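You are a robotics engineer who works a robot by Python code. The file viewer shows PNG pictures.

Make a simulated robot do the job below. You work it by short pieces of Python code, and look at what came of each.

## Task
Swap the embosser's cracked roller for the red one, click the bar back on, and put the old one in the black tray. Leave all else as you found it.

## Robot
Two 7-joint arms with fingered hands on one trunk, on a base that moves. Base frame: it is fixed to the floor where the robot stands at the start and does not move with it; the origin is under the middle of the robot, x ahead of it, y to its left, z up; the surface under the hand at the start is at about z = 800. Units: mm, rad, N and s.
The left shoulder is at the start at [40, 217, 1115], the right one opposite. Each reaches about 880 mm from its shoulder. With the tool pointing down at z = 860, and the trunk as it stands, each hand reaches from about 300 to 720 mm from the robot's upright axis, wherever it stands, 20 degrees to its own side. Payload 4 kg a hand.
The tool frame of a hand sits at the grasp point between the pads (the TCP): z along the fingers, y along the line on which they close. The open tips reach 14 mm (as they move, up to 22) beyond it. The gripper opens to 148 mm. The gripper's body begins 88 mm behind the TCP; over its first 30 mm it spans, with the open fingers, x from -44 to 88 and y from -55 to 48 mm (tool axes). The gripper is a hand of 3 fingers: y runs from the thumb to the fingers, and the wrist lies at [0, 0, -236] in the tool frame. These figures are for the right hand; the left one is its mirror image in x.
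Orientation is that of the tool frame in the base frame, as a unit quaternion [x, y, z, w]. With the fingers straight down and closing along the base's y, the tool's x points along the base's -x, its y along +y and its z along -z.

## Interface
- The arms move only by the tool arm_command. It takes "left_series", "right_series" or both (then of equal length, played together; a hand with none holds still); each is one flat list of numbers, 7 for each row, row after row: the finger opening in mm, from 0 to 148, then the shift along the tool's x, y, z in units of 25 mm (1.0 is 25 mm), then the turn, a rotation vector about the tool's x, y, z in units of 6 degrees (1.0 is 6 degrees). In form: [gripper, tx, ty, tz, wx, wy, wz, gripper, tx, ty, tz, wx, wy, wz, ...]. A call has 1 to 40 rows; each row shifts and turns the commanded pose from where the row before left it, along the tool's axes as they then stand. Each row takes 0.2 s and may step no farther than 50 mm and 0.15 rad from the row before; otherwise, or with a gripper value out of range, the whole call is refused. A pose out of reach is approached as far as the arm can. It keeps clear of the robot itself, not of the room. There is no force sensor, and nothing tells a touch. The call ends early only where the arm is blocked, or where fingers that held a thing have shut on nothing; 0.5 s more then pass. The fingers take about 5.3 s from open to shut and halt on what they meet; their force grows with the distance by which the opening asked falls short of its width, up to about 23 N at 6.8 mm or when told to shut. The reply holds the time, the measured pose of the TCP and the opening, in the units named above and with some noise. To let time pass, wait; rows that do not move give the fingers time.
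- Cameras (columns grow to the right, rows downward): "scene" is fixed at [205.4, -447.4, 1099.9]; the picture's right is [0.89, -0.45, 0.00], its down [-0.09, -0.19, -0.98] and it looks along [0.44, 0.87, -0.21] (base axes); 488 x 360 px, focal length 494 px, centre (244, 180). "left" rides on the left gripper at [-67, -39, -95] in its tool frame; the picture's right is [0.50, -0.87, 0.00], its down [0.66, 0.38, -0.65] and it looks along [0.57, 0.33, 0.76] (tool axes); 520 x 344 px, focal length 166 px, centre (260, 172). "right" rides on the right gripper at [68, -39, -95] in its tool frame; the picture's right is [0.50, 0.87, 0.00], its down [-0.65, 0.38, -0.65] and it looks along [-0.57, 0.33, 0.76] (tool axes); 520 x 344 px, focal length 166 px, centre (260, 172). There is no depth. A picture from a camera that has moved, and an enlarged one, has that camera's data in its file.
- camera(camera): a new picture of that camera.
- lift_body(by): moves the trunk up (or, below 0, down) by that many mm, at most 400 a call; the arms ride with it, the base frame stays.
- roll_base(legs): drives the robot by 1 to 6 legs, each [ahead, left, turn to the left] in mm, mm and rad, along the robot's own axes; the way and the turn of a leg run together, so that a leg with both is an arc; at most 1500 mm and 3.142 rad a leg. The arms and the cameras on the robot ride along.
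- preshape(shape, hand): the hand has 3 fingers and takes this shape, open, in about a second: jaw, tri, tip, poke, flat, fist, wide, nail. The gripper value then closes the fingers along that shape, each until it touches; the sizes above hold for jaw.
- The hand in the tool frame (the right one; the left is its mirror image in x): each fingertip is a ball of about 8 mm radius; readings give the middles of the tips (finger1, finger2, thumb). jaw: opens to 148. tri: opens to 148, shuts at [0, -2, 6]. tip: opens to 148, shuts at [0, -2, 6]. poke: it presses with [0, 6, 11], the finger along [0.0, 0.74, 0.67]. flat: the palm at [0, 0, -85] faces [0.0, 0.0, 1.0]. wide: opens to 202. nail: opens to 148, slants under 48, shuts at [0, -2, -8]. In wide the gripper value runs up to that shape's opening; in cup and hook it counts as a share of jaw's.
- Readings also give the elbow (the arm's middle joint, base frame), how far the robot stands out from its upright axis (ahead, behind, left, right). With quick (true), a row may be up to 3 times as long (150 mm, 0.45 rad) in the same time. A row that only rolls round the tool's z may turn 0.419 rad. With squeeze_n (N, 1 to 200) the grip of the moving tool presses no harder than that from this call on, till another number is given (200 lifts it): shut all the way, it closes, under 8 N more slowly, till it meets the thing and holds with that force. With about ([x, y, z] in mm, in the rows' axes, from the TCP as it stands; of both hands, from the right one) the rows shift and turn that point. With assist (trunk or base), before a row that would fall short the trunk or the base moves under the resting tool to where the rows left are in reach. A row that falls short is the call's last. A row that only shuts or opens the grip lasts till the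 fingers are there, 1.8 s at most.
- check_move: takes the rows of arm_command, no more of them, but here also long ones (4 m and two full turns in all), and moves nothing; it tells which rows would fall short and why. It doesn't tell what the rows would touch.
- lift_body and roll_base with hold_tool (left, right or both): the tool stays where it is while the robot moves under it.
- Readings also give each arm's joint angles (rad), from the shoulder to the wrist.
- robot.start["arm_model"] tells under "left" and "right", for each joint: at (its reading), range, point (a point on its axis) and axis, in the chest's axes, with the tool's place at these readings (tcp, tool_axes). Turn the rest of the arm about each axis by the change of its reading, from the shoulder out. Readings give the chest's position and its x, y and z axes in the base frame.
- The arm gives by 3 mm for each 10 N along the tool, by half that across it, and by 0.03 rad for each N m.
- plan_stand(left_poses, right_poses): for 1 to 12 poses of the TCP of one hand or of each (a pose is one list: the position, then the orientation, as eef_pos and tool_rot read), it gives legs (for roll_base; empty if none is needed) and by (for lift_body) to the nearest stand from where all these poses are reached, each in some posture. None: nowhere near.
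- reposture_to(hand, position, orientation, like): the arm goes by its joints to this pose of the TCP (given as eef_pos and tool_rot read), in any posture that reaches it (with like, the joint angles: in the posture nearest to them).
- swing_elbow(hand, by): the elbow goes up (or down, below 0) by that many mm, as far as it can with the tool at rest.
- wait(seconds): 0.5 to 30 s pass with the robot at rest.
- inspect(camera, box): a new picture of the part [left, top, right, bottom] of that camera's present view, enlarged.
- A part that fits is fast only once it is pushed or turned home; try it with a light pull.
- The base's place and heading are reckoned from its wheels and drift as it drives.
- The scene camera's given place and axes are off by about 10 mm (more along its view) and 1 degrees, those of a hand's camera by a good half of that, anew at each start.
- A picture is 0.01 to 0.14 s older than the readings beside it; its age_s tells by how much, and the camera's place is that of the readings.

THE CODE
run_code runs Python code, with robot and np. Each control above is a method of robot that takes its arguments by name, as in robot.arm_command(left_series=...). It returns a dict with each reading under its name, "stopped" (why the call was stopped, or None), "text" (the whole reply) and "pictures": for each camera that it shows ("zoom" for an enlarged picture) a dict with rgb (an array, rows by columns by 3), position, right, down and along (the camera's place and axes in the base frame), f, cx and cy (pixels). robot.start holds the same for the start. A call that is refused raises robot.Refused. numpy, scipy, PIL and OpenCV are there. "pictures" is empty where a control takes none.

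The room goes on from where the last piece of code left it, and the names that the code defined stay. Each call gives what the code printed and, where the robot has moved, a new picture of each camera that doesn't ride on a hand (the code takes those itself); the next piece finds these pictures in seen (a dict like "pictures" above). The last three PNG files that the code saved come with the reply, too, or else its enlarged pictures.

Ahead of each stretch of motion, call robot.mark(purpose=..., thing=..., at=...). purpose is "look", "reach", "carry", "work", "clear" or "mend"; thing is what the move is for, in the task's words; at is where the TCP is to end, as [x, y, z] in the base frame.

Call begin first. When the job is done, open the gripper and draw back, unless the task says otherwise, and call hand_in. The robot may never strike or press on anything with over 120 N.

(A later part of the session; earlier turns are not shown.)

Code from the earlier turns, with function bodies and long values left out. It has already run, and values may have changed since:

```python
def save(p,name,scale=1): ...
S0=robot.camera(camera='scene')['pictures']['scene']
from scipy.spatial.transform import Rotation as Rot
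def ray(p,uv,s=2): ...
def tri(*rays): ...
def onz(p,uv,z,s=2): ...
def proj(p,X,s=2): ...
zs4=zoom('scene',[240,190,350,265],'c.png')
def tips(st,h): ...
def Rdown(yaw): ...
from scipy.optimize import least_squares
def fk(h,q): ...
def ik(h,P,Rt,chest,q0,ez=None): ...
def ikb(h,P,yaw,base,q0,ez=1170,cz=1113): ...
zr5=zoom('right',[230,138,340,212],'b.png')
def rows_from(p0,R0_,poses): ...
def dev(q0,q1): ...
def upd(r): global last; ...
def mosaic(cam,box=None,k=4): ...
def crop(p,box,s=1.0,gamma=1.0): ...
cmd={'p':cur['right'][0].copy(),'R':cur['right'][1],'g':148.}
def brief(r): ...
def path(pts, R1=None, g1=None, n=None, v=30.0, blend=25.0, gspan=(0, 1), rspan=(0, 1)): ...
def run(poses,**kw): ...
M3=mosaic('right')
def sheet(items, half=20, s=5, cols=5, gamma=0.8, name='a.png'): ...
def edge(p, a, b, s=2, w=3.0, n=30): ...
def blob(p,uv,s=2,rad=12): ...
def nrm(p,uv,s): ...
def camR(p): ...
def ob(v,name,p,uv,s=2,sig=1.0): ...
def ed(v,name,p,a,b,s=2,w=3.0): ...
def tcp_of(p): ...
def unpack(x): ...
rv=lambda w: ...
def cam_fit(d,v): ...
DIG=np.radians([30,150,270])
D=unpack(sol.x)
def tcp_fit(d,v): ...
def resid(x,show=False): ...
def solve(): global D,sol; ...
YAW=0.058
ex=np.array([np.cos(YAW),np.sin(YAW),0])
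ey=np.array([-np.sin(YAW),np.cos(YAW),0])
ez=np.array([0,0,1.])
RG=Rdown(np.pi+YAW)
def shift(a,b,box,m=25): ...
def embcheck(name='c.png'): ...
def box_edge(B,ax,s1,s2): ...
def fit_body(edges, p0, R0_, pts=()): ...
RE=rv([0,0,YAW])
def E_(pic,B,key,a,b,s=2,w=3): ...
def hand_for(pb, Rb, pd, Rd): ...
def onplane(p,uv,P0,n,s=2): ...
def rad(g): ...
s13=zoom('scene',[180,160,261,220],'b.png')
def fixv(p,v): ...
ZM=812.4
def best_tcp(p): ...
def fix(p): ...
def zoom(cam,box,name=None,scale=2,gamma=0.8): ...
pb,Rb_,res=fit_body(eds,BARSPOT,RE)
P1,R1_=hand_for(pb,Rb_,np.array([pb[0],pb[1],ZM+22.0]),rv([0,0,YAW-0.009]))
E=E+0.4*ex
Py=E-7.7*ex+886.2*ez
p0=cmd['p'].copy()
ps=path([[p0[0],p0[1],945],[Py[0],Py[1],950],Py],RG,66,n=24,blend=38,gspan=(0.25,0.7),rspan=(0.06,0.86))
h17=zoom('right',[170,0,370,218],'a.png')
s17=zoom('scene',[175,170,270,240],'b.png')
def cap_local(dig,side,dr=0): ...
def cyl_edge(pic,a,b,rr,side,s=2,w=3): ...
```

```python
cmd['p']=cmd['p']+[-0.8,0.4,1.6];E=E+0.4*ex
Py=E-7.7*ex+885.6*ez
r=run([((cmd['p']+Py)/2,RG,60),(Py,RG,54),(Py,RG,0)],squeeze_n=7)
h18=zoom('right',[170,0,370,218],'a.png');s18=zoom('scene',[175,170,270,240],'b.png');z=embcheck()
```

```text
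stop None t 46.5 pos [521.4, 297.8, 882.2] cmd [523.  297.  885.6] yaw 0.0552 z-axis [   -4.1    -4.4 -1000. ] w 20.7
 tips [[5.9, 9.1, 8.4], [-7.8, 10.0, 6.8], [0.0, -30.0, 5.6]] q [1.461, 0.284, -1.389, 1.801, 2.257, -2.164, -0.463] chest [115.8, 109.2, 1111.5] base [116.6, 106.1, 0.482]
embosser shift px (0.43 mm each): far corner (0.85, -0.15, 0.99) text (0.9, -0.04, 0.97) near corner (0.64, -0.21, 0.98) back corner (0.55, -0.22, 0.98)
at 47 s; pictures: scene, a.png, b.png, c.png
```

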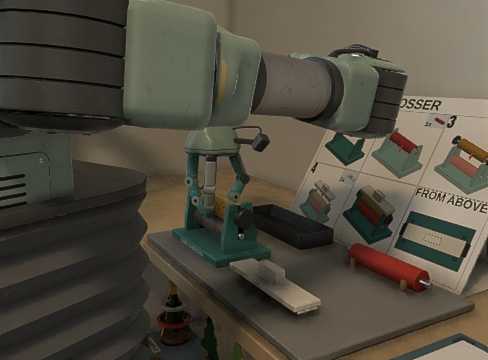

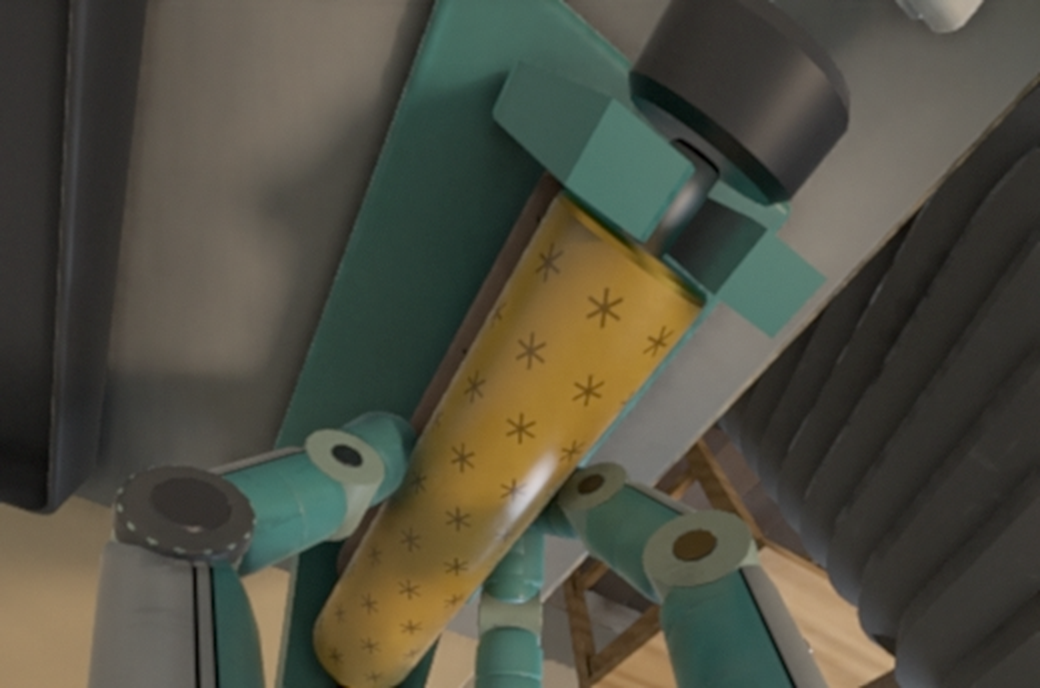

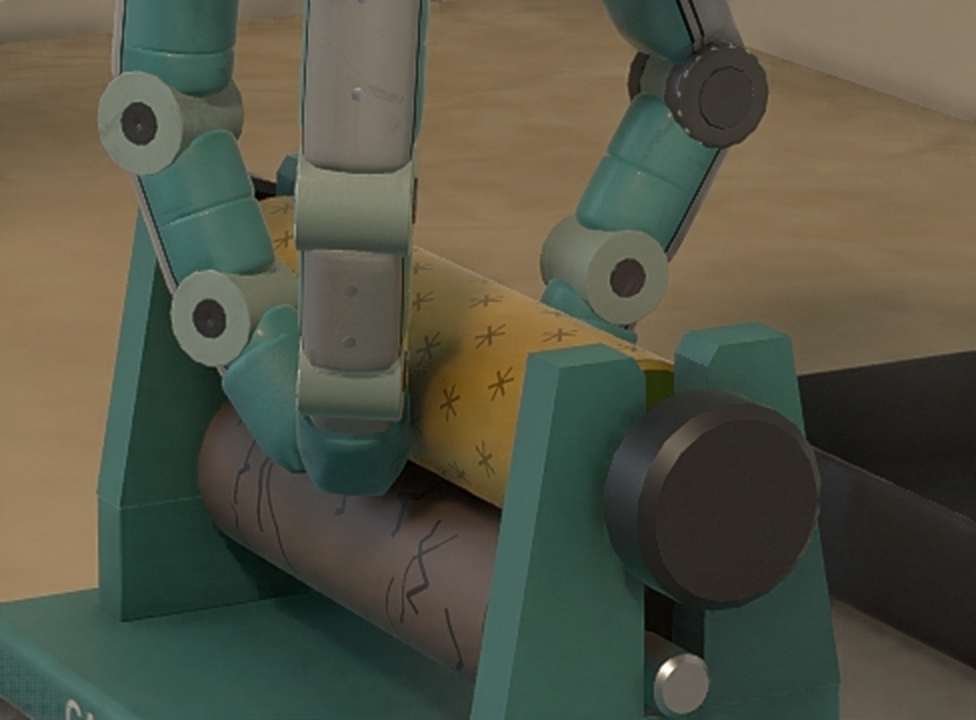

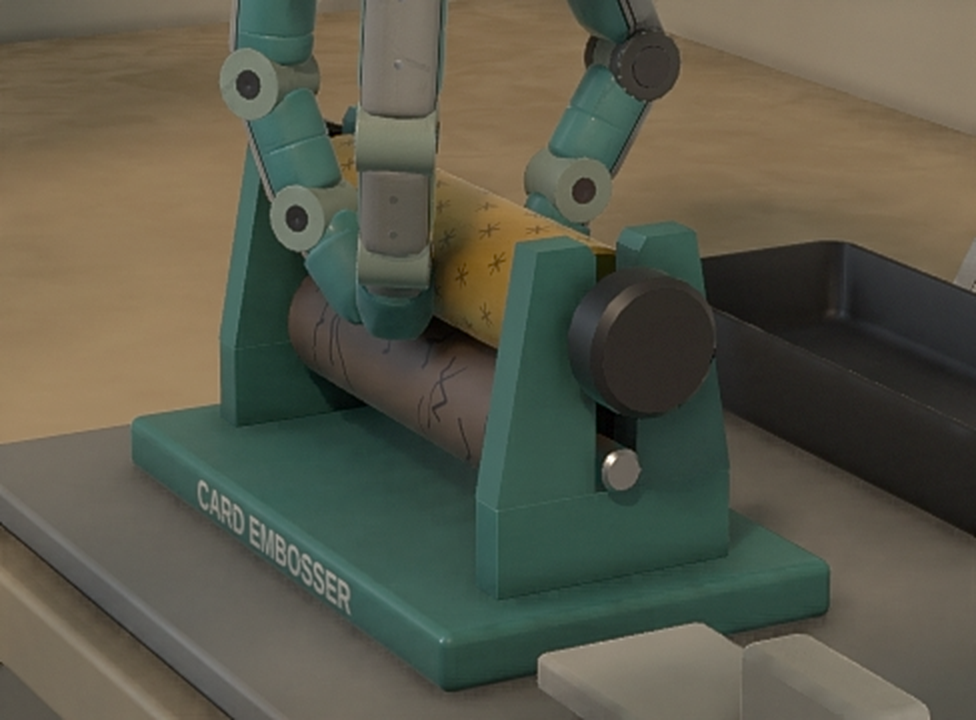

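```python
robot.mark(purpose='carry',thing='yellow roller',at=list(cmd['p']+13*ez))
print(tcp_of(h18)[0])
r=run(path([cmd['p']+13*ez],n=4))
h19=zoom('right',[170,0,370,218],'a.png');s19=zoom('scene',[175,170,270,240],'b.png');z=embcheck();print(tcp_of(h19)[0])
```

```text
[521.09 297.68 882.72]
stop None t 47.8 pos [521.3, 296.4, 894.7] cmd [523.  297.  898.6] yaw 0.0552 z-axis [   -5.5    -5.8 -1000. ] w 21.0
 tips [[6.0, 8.6, 6.7], [-6.2, 10.6, 6.4], [0.0, -30.0, 5.6]] q [1.489, 0.284, -1.377, 1.801, 2.304, -2.189, -0.443] chest [117.5, 110.0, 1107.0] base [116.7, 106.1, 0.482]
embosser shift px (0.43 mm each): far corner (1.9, -0.29, 0.99) text (1.91, -0.52, 0.95) near corner (2.05, -0.5, 0.97) back corner (1.62, -0.39, 0.98)
[521.2  296.9  895.35]
at 48 s; pictures: scene, a.png, b.png, c.png
```

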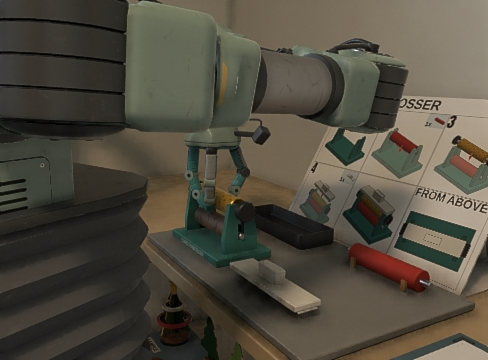

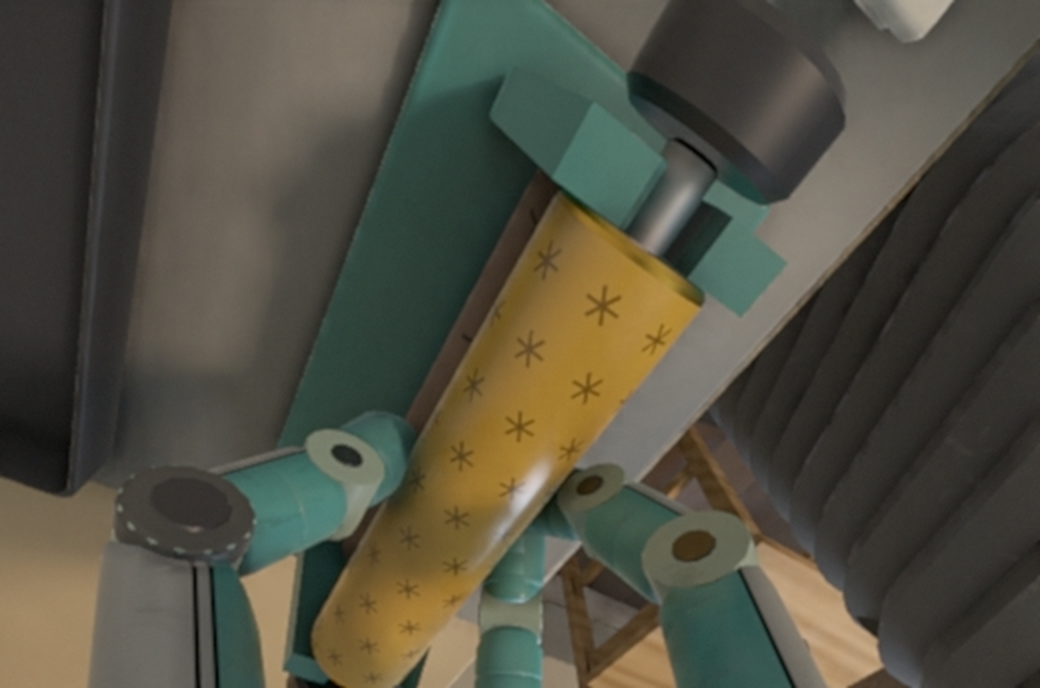

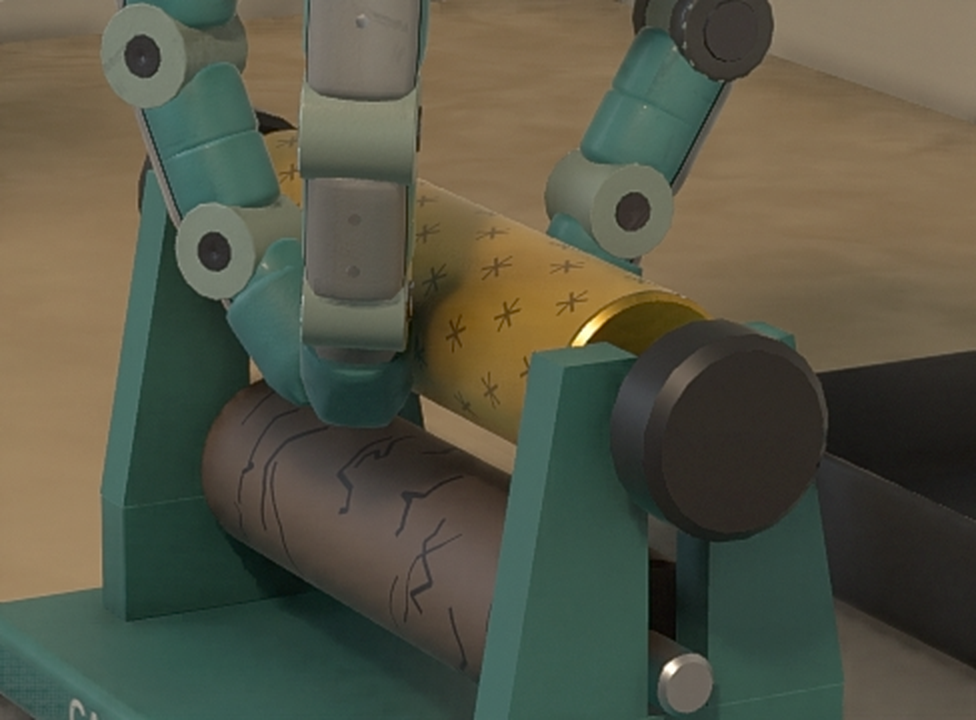

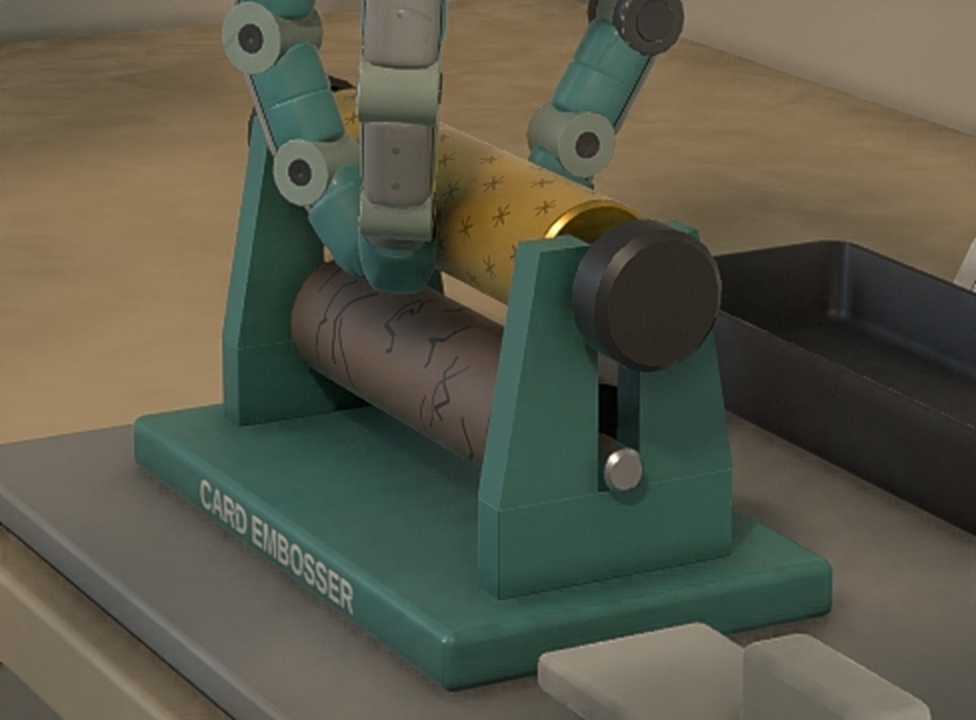

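```python
cmd['p']=np.array([522.2,297,895.3])
p0=cmd['p'].copy()
r=run(path([p0+[-1.2,0,4],p0+[-1.2,0,38]],n=6,blend=2))
h20=zoom('right',[170,0,370,230],'a.png');s20=zoom('scene',[175,150,270,220],'b.png');z=embcheck();print(tcp_of(h20)[0])
```

```text
stop None t 49.5 pos [524.0, 296.5, 936.8] cmd [521.  297.  933.3] yaw 0.0566 z-axis [   -1.3    -4.3 -1000. ] w 21.4
 tips [[4.1, 7.7, 6.7], [-7.4, 6.8, 5.9], [-0.1, -33.4, 7.1]] q [1.593, 0.286, -1.382, 1.784, 2.403, -2.192, -0.44] chest [117.7, 110.1, 1106.4] base [116.7, 106.1, 0.482]
embosser shift px (0.43 mm each): far corner (2.67, -0.75, 0.99) text (2.13, -0.93, 0.96) near corner (2.2, -0.8, 0.97) back corner (1.93, -0.69, 0.99)
[522.63 296.17 936.05]
at 49 s; pictures: scene, a.png, b.png, c.png
```

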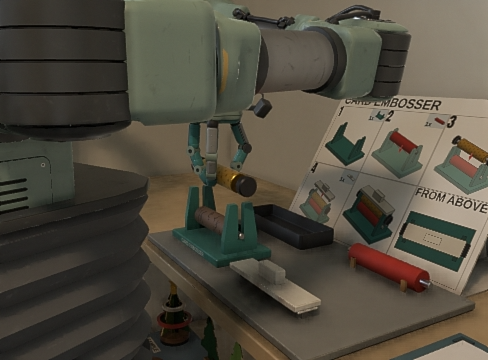

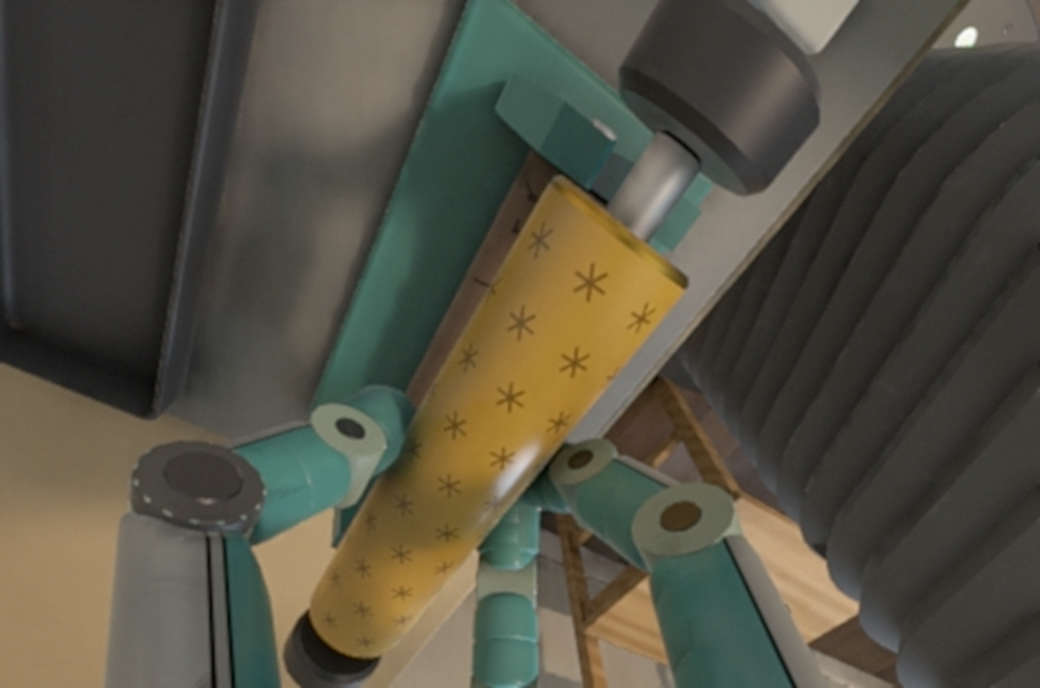

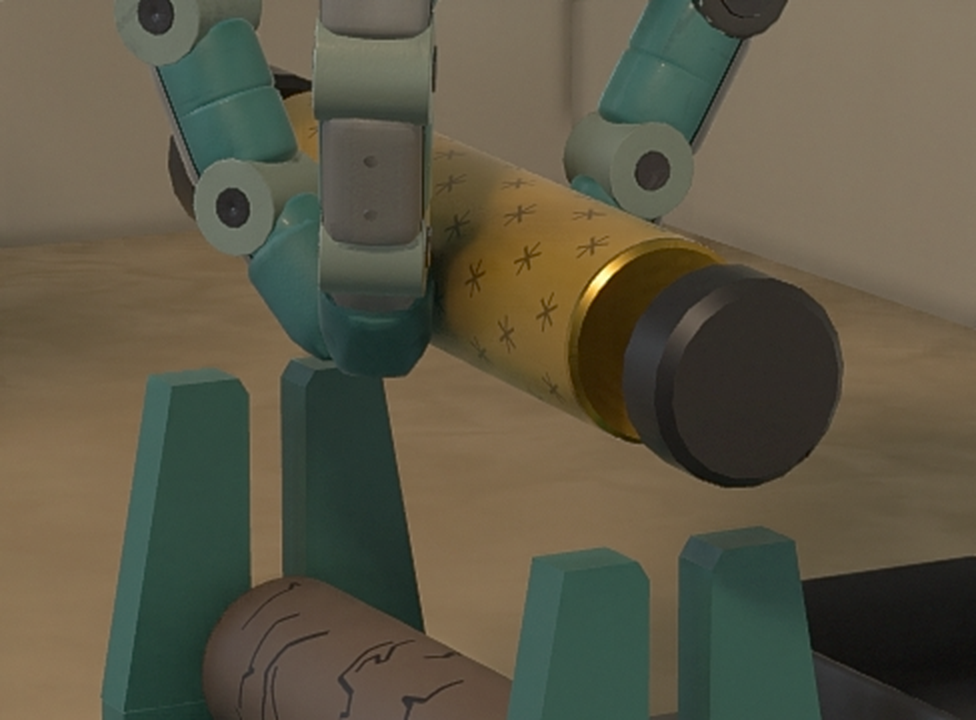

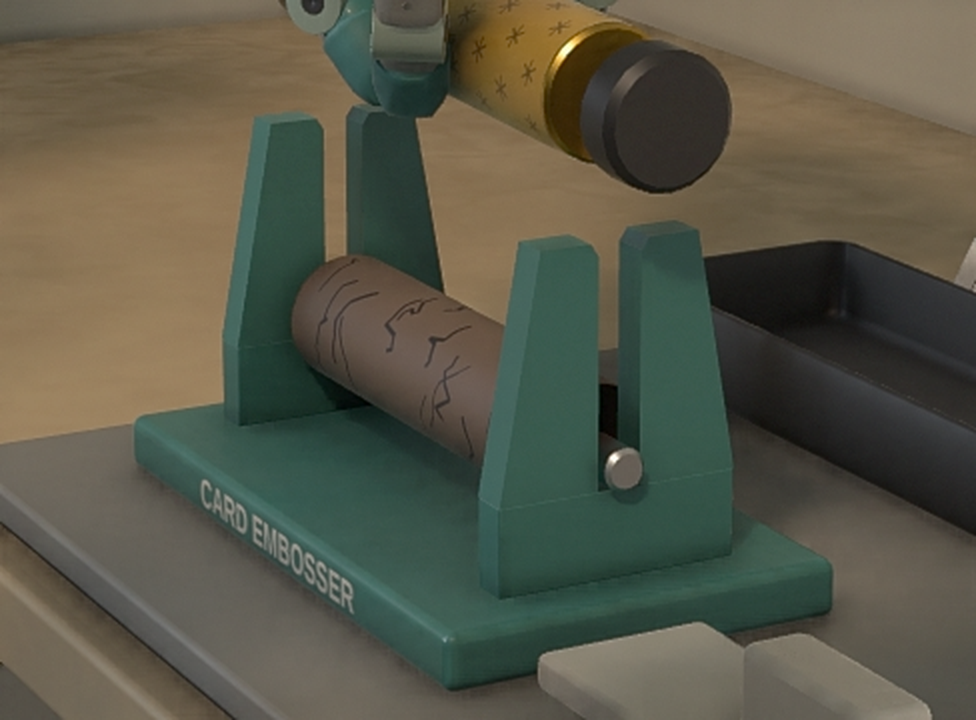

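```python
cmd['p']=np.array([522.6,296.7,936.4]);h20['best']=best_tcp(h20)
eds=[cyl_edge(h20,(545,190),(318,585),16,(1,0,0)),cyl_edge(h20,(682,298),(560,445),16,(-1,0,0)),cyl_edge(h20,(470,553),(395,645),16,(-1,0,0)),cyl_edge(s20,(440,135),(560,182),16,(0,0,1)),cyl_edge(s20,(440,341),(600,430),16,(0,0,-1))]
py,Ry,res=fit_body(eds,E+936*ez,RE);print(RE.T@(py-E),np.degrees(Rot.from_matrix(RE.T@Ry).as_rotvec()),res)
print('in hand',cmd['R'].inv().apply(py-cmd['p']),'tips',(tips(last,'right')-py)@Ry)
def axpt(pic,uv,p,R,s=2):
    # where a silhouette point lies along the roller, and its radius
    o,d=ray(fix(pic),uv,s);U=R[:,1];n=np.cross(d,U);rr=abs((o-p)@n)/np.linalg.norm(n)
    t=np.linalg.lstsq(np.c_[d,-U],p-o,rcond=None)[0][1];return round(float(t),1),round(float(rr),1)
for uv in ((553,178),(689,287),(620,70),(652,5),(770,183),(820,122),(660,133),(701,168)): print(uv,axpt(h20,uv,py,Ry))
for uv in ((735,487),(735,264),(623,370),(843,375)): print(uv,axpt(s20,uv,py,Ry))
```

```text
[  5.11  -0.17 935.1 ] [ 0.88  0.   -1.53] [ 0.09 -0.13 -0.19  0.24  0.33 -0.57 -0.27  0.2  -0.38  0.27]
in hand [ -0.1  -13.24   1.3 ] tips [[-19.44  -5.1   -4.89]
 [-18.83   6.43  -4.32]
 [ 21.54   0.13  -5.45]]
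(553, 178) (-63.9, 15.9)
(689, 287) (-63.9, 15.9)
(620, 70) (-81.1, 15.4)
(652, 5) (-89.2, 16.2)
(770, 183) (-82.5, 15.2)
(820, 122) (-91.7, 15.2)
(660, 133) (-78.5, 4.5)
(701, 168) (-78.4, 4.5)
(735, 487) (-100.2, 15.3)
(735, 264) (-75.4, 14.6)
(623, 370) (-57.0, 6.6)
(843, 375) (-113.9, 5.6)
at 49 s; pictures: none, as the robot has not moved
```

```python
YSPOT=np.array([603,92,829.0])
P1,R1_=hand_for(py,Ry,YSPOT,RE);print(P1)
robot.mark(purpose='carry',thing='yellow roller',at=list(P1))
p0=cmd['p'].copy()
ps=path([p0+[2,-6,9],[P1[0],P1[1],p0[2]+6],P1],R1_,n=19,blend=35,rspan=(0.1,0.8))
r=run(ps)
h21=zoom('right',[170,0,370,230],'a.png');s21=zoom('scene',[270,225,400,321],'b.png');print(tcp_of(h21)[0])
print(shift(h20,h21,[270,80,350,170]),shift(h20,h21,[160,260,220,325]))
```

```text
[589.81  90.8  830.31]
stop None t 54.1 pos [589.6, 88.9, 831.2] cmd [589.8  90.8 830.3] yaw 0.0835 z-axis [   2.1  -15.5 -999.9] w 21.5
 tips [[6.3, 6.9, 7.0], [-7.4, 6.8, 5.9], [-0.1, -33.4, 7.1]] q [1.197, 0.864, -1.215, 2.121, 2.171, -2.203, -0.77] chest [117.1, 108.6, 1108.6] base [116.6, 106.1, 0.482]
[591.47  90.13 830.52]
(-1.88, -3.44, 0.77) (np.int64(2), np.int64(-25), 0.67)
at 54 s; pictures: scene, a.png, b.png
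```

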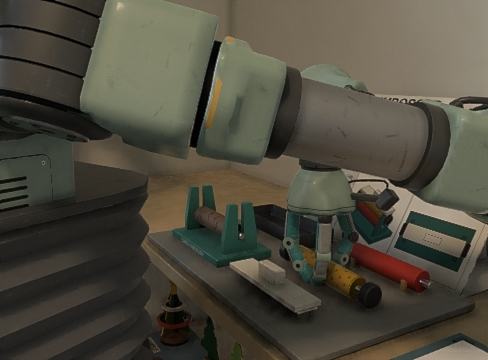

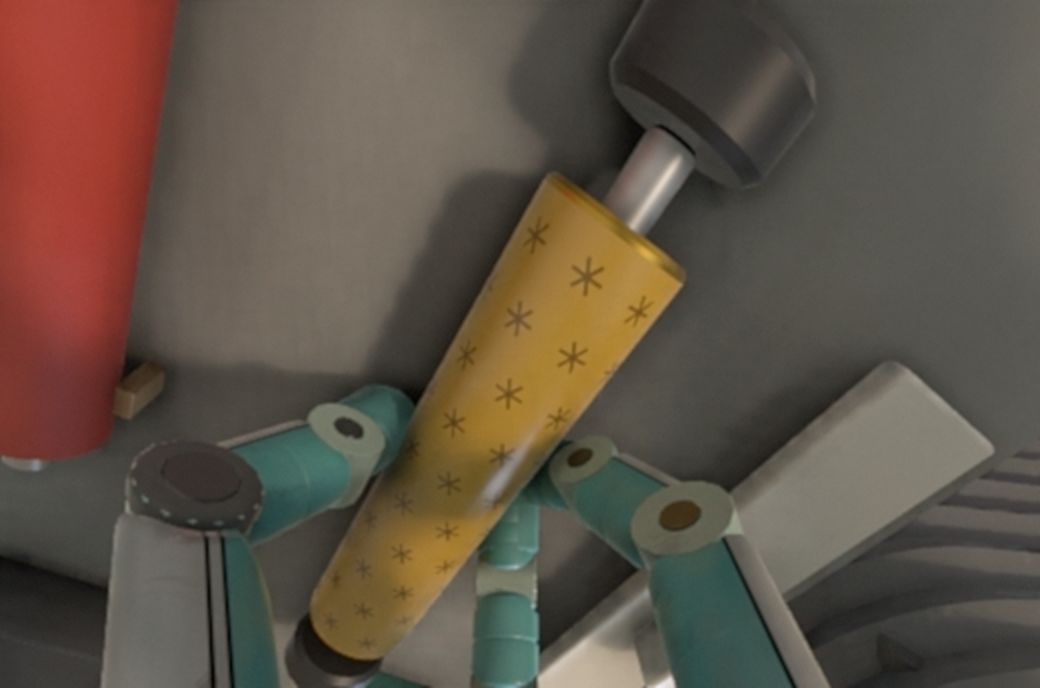

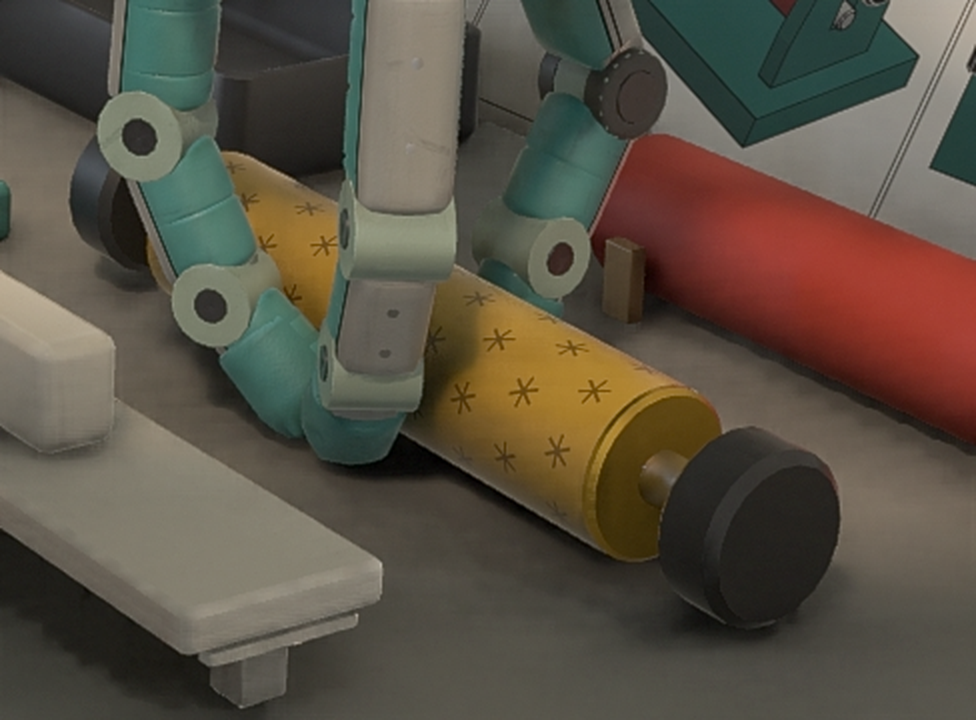

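```python
eds=[cyl_edge(h21,(540,186),(320,585),16,(1,0,0)),cyl_edge(h21,(679,293),(560,441),16,(-1,0,0)),cyl_edge(h21,(470,552),(395,645),16,(-1,0,0)),cyl_edge(s21,(570,322),(690,388),16,(0,0,1)),cyl_edge(s21,(410,438),(600,551),16,(0,0,-1))]
py,Ry,res=fit_body(eds,YSPOT,RE);print(py,np.degrees(Rot.from_matrix(RE.T@Ry).as_rotvec()),res,last['right_elbow'])
dz=max(0,py[2]-828.6)
robot.mark(purpose='clear',thing='yellow roller',at=list(cmd['p']))
P=cmd['p']-dz*ez
r=run([(P,cmd['R'],0)]+[(P,cmd['R'],g) for g in (26,31,36,41,46,50,54,58)])
h22=zoom('right',[170,0,370,230],'a.png');s22=zoom('scene',[270,225,400,321],'b.png')
```

```text
[603.32  91.98 830.58] [1.71 0.   0.68] [0.04 0.08 0.   0.03 0.03 0.04 0.11 0.03 0.12 0.06] [585.1, -183.4, 1026.6]
stop None t 57.0 pos [592.2, 91.3, 828.9] cmd [589.8  90.8 828.3] yaw 0.0835 z-axis [   2.1  -15.5 -999.9] w 57.4
 tips [[31.5, 17.9, 6.1], [-31.5, 17.7, 6.1], [-0.1, -37.9, 6.0]] q [1.19, 0.86, -1.215, 2.117, 2.161, -2.199, -0.773] chest [116.7, 108.7, 1108.6] base [116.6, 106.1, 0.482]
at 57 s; pictures: scene, a.png, b.png
```

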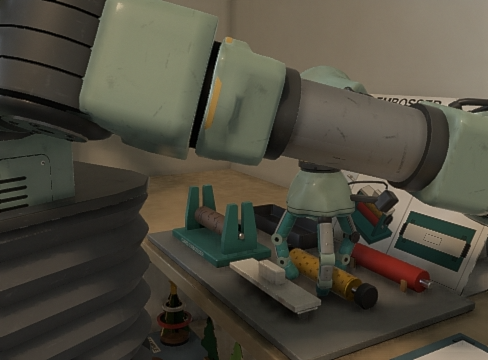

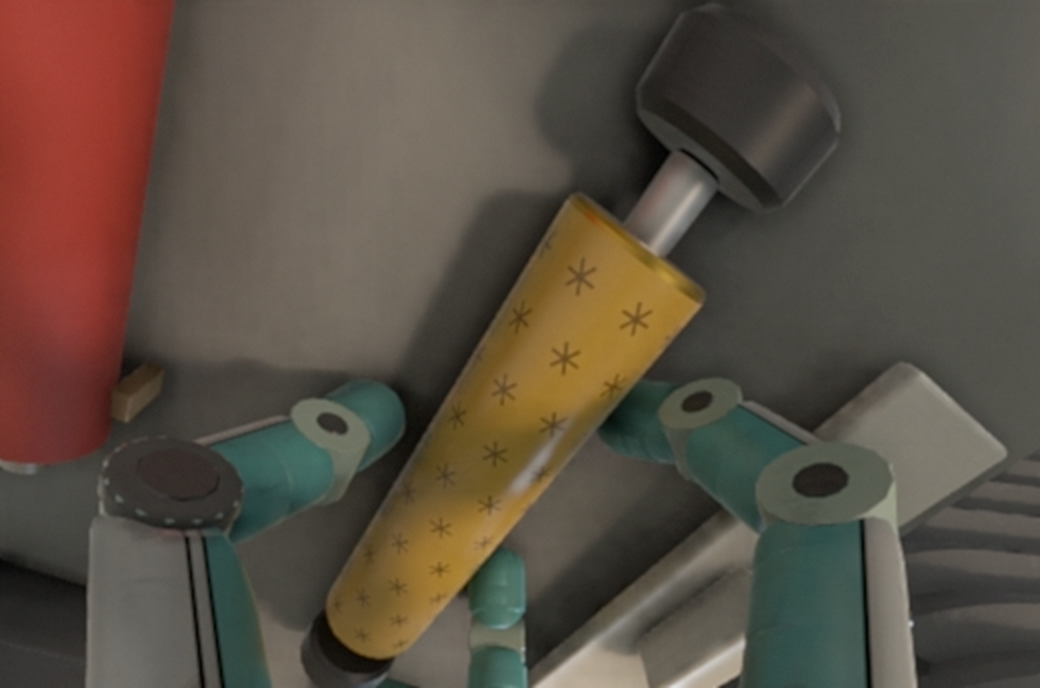

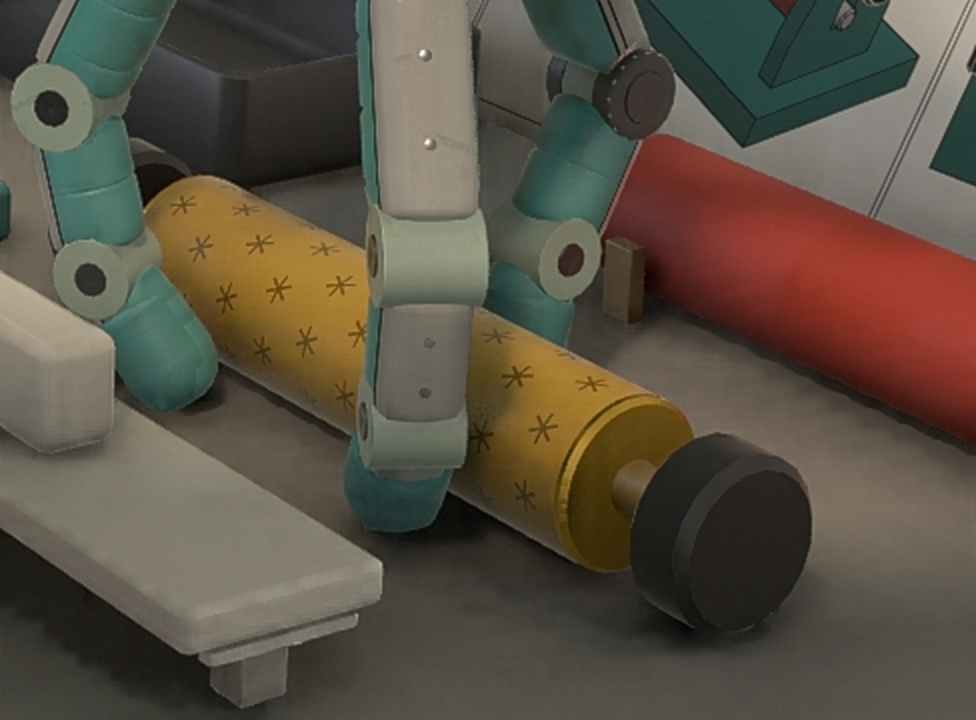

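```python
s22b=zoom('scene',[270,225,400,321]);print('roller moved',shift(s22,s22b,[270,190,410,320]))
eds=[cyl_edge(h22,(562,208),(335,590),16,(1,0,0)),cyl_edge(h22,(698,312),(648,375),16,(-1,0,0)),cyl_edge(h22,(590,440),(510,540),16,(-1,0,0)),cyl_edge(s22,(250,191),(360,247),16,(0,0,1)),cyl_edge(s22,(460,502),(575,563),16,(0,0,-1))]
py,Ry,res=fit_body(eds,YSPOT,RE);print(py,np.degrees(Rot.from_matrix(RE.T@Ry).as_rotvec()),res);print((tips(last,'right')-py)@Ry)
# tray rim lines from earlier views
def line3(*obs):
    N=[];c=[]
    for pic,a,b,s in obs:
        A,B=edge(pic,a,b,s);o,d1=ray(pic,A,s);_,d2=ray(pic,B,s);n=np.cross(d1,d2);n/=np.linalg.norm(n);N.append(n);c.append(n@o)
    return np.array(N),np.array(c)
t1=fixv(zr5,'h1');t2=fix(zs4)
N,c=line3((t1,(140,380),(715,622),2),(t2,(320,160),(810,360),2),(fix(h20),(3,130),(3,131),2)) if 0 else line3((t1,(140,380),(715,622),2),(t2,(320,160),(810,360),2))
for y in (230,400): print('far rim outer',y,np.linalg.lstsq(N[:,[0,2]],c-N[:,1]*y,rcond=None)[0])
m3=fix(M3)
for zt in (836,838,840):
    print(zt)
    for nm,pic,a,b,s in (('back outer',t1,(140,380),(715,622),2),('back outer',t2,(320,160),(810,360),2),('back outer',m3,(196,20),(208,220),0.55),('front inner',t1,(300,173),(900,466),2),('front inner',m3,(388,15),(343,265),0.55),('far outer',t1,(925,497),(765,615),2),('far outer',m3,(220,240),(330,286),0.55),('near inner',t1,(245,182),(132,345),2)):
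        A,B=edge(pic,a,b,s);print('  ',nm,RE.T@(onz(pic,A,zt,s)-E),RE.T@(onz(pic,B,zt,s)-E))
tz=zoom('right',[60,120,230,232],'a.png',gamma=0.6);save(crop(M3,[300,0,800,560],1.6,0.55),'b.png')
```

```text
roller moved (0.0, -0.0, 1.0)
[599.    91.75 827.26] [0.03 0.   0.35] [ 0.16  0.08 -0.01  0.02  0.13  0.07 -0.02  0.01  0.05  0.  ]
[[-24.1  -31.95  -3.96]
 [-25.12  31.03  -4.98]
 [ 31.08   0.72  -4.33]]
far rim outer 230 [714.91 839.31]
far rim outer 400 [705.02 839.47]
836
   back outer [182.9  -77.76 836.  ] [183.03 102.22 836.  ]
   back outer [187.36 106.64 836.  ] [187.03 -68.88 836.  ]
   back outer [180.92   2.45 836.  ] [181.22  99.02 836.  ]
   front inner [111.09 -76.29 836.  ] [111.19 100.38 836.  ]
   front inner [107.87 -41.07 836.  ] [110.07  90.13 836.  ]
   far outer [115.79 112.85 836.  ] [174.2  112.91 836.  ]
   far outer [176.37 110.64 836.  ] [114.8  110.81 836.  ]
   near inner [118.98 -84.85 836.  ] [173.18 -84.7  836.  ]
838
   back outer [181.14 -78.51 838.  ] [181.26 100.13 838.  ]
   back outer [183.1  100.33 838.  ] [182.78 -73.84 838.  ]
   back outer [179.59   1.83 838.  ] [179.88  97.54 838.  ]
   front inner [109.87 -77.05 838.  ] [109.97  98.3  838.  ]
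   front inner [107.19 -41.31 838.  ] [109.38  88.72 838.  ]
   far outer [114.53 110.68 838.  ] [172.51 110.74 838.  ]
   far outer [175.08 109.05 838.  ] [114.06 109.22 838.  ]
   near inner [117.69 -85.55 838.  ] [171.49 -85.39 838.  ]
840
   back outer [179.38 -79.26 840.  ] [179.5   98.04 840.  ]
   back outer [178.84  94.02 840.  ] [178.52 -78.8  840.  ]
   back outer [178.26   1.2  840.  ] [178.55  96.05 840.  ]
   front inner [108.64 -77.81 840.  ] [108.74  96.23 840.  ]
   front inner [106.52 -41.54 840.  ] [108.68  87.31 840.  ]
   far outer [113.27 108.51 840.  ] [170.81 108.57 840.  ]
   far outer [173.79 107.45 840.  ] [113.32 107.63 840.  ]
   near inner [116.41 -86.24 840.  ] [169.81 -86.09 840.  ]
at 57 s; pictures: a.png, b.png
```

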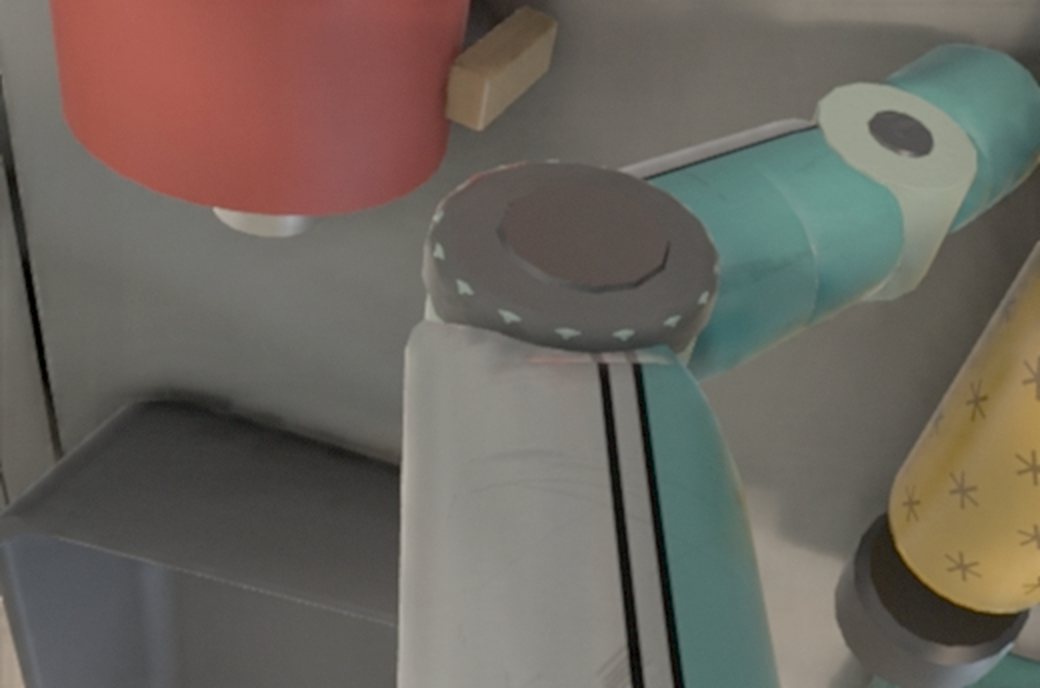

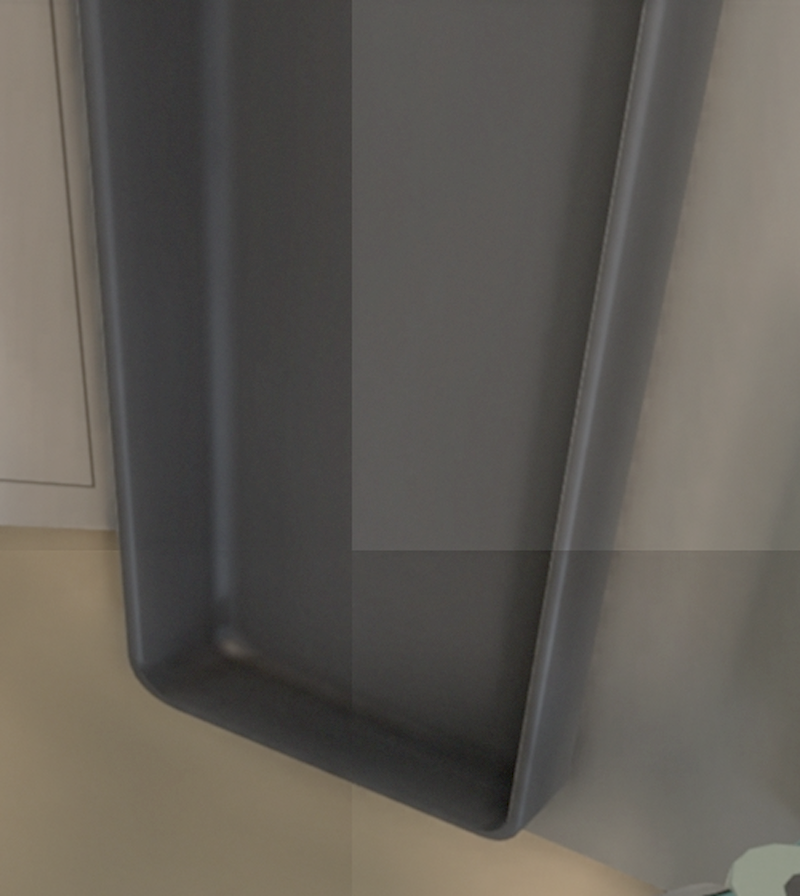

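```python
TRAY=E+142.8*ex+10*ey
E=E+[1.09,0.16,0]
cmd['p']=cmd['p']+[1.0,0,0.3]
Pc=E-12.5*ex+854*ez
robot.mark(purpose='reach',thing='cracked roller',at=list(Pc))
p0=cmd['p'].copy()
pre=[(p0+[-1,0,0],cmd['R'],63),(p0+[-2,0,1],cmd['R'],68)]
c0=dict(cmd);cmd['p']=pre[-1][0];cmd['g']=68
ps=path([[p0[0]-2,p0[1],940],[Pc[0],Pc[1],948],Pc],RG,68,n=20,blend=38,rspan=(0.1,0.8));cmd.update(c0)
r=run(pre+ps)
h23=zoom('right',[170,0,370,230],'a.png');s23=zoom('scene',[175,175,283,255],'b.png');sy=zoom('scene',[270,225,400,321],'c.png');print(tcp_of(h23)[0]);print('yellow moved',shift(s22,sy,[270,190,410,320]))
```

```text
stop None t 62.5 pos [518.4, 296.0, 854.7] cmd [519.3 296.9 854. ] yaw 0.0552 z-axis [    0.1    -2.8 -1000. ] w 67.1
 tips [[35.7, 21.1, 6.3], [-35.7, 20.9, 6.2], [0.3, -41.0, 5.9]] q [1.384, 0.284, -1.382, 1.819, 2.182, -2.171, -0.456] chest [116.9, 109.4, 1109.8] base [116.6, 106.1, 0.482]
[516.36 295.94 854.46]
yellow moved (0.06, -0.18, 0.91)
at 62 s; pictures: scene, a.png, b.png, c.png
```

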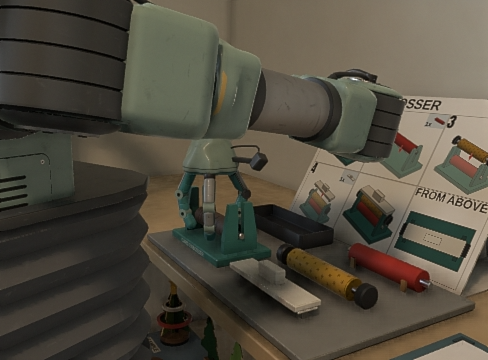

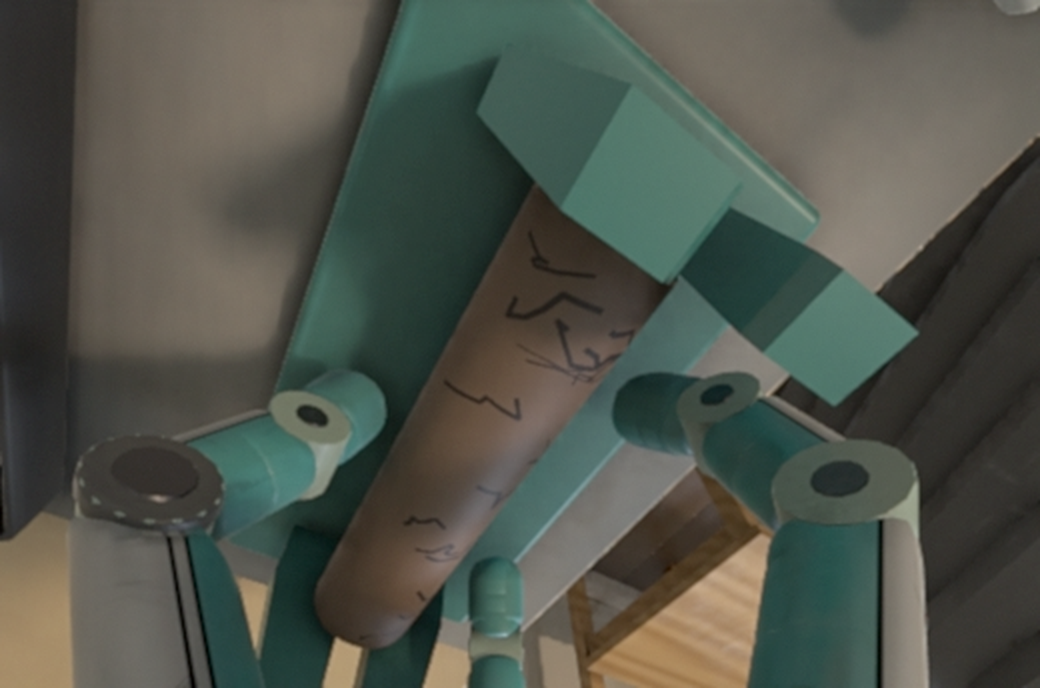

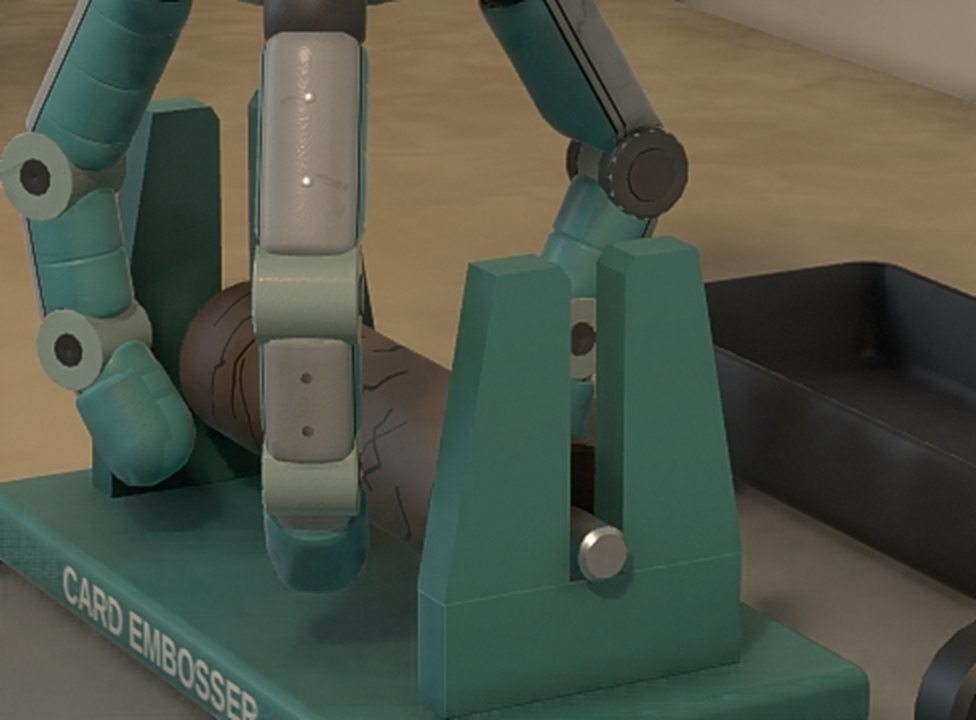

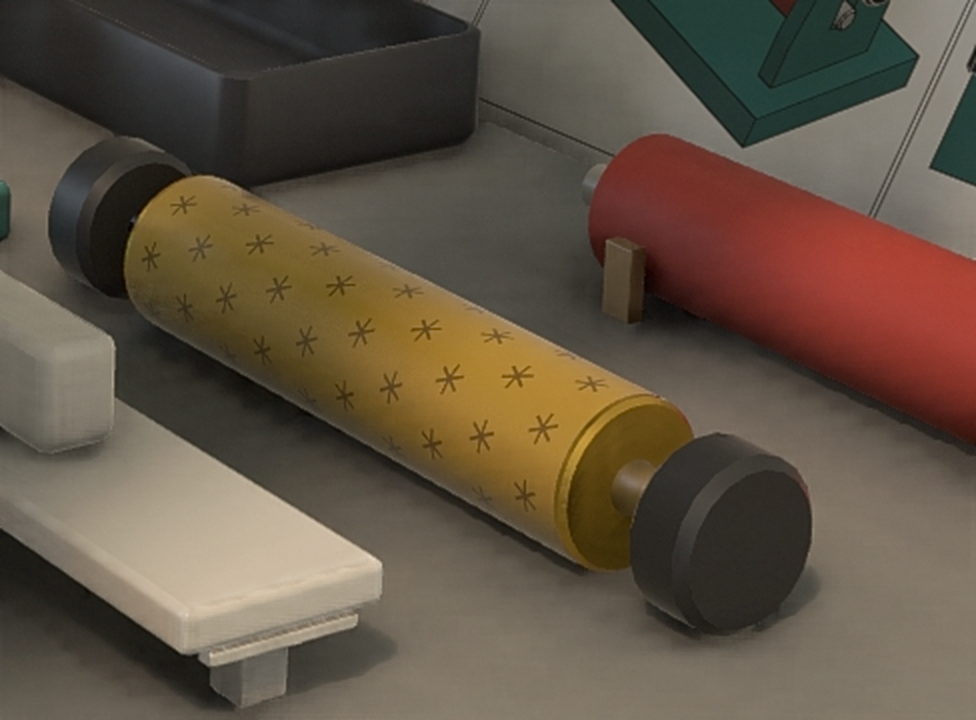

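```python
CH={'BO':(20,-75,903.3),'BI':(20,-65.5,903.3),'FO':(-20,-75,903.3),'FI':(-20,-65.5,903.3),'KI':(29.7,-65.5,846.5),'KO':(29.7,-75,846.5)}
def hand_pnp(pic,pts,s=2):
    t0,R0h=best_tcp(pic)
    def f(x):
        q=dict(pic);q['best']=(t0+x[:3],rv(x[3:])@R0h);q=fix(q);out=list(x[:3]/[2,2,1.2])+list(x[3:]/0.002)
        for L,uv in pts:
            L=CH[L] if isinstance(L,str) else L
            out+=list((proj(q,E+RE@np.array(L,float),s)-uv)/2.0)
        return out
    so=least_squares(f,np.zeros(6),x_scale=[1,1,1,.002,.002,.002]);pic['best']=(t0+so.x[:3],rv(so.x[3:])@R0h)
    print('hand by frame',pic['best'][0],'rel',RE.T@(pic['best'][0]-E),'minus cmd',pic['best'][0]-cmd['p'],'res',so.fun[3:].round(1));return pic['best']
t_,_=hand_pnp(h23,[('BO',(631,84)),('BI',(560,210)),('FO',(920,334)),('FI',(837,407)),('KI',(476,111))])
for nm,a,b in (('FI',(470,263),(837,407)),('FO',(494,275),(920,334)),('BO',(697,249),(631,84)),('BI',(668,237),(560,210))):
    X,e=tri(ray(fix(s23),a),ray(fix(h23),b));print(nm,RE.T@(X-E),e)
cmd['p']=t_.copy()
r=run([((cmd['p']+Pc)/2,RG,62),(Pc,RG,56),(Pc,RG,0)],squeeze_n=7)
h24=zoom('right',[170,0,370,230],'a.png');s24=zoom('scene',[175,175,283,255],'b.png');z=embcheck()
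```

```text
hand by frame [518.32 296.54 854.  ] rel [-13.51  -0.29 854.  ] minus cmd [-0.99 -0.34 -0.  ] res [-0.3  0.1 -0.3 -0.5  1.2  0.1 -1.8 -0.4  1.4  0.9 -0.5  0.3 -0.6]
FI [-20.04 -65.27 903.29] [0.1, 0.1]
FO [-20.33 -75.01 903.26] [0.4, 0.4]
BO [ 19.65 -74.97 903.08] [0.4, 0.4]
BI [ 19.54 -65.08 902.99] [0.3, 0.3]
stop None t 66.1 pos [518.2, 296.0, 851.7] cmd [519.3 296.9 854. ] yaw 0.0566 z-axis [   -4.1    -4.4 -1000. ] w 28.4
 tips [[5.4, 6.0, 6.1], [-7.8, 6.1, 6.3], [0.5, -35.7, 6.6]] q [1.381, 0.281, -1.382, 1.812, 2.182, -2.169, -0.461] chest [116.6, 109.5, 1109.8] base [116.6, 106.1, 0.482]
embosser shift px (0.43 mm each): far corner (2.71, -0.77, 0.99) text (2.17, -0.96, 0.94) near corner (2.24, -0.8, 0.98) back corner (1.94, -0.96, 0.99)
at 66 s; pictures: scene, a.png, b.png, c.png
```

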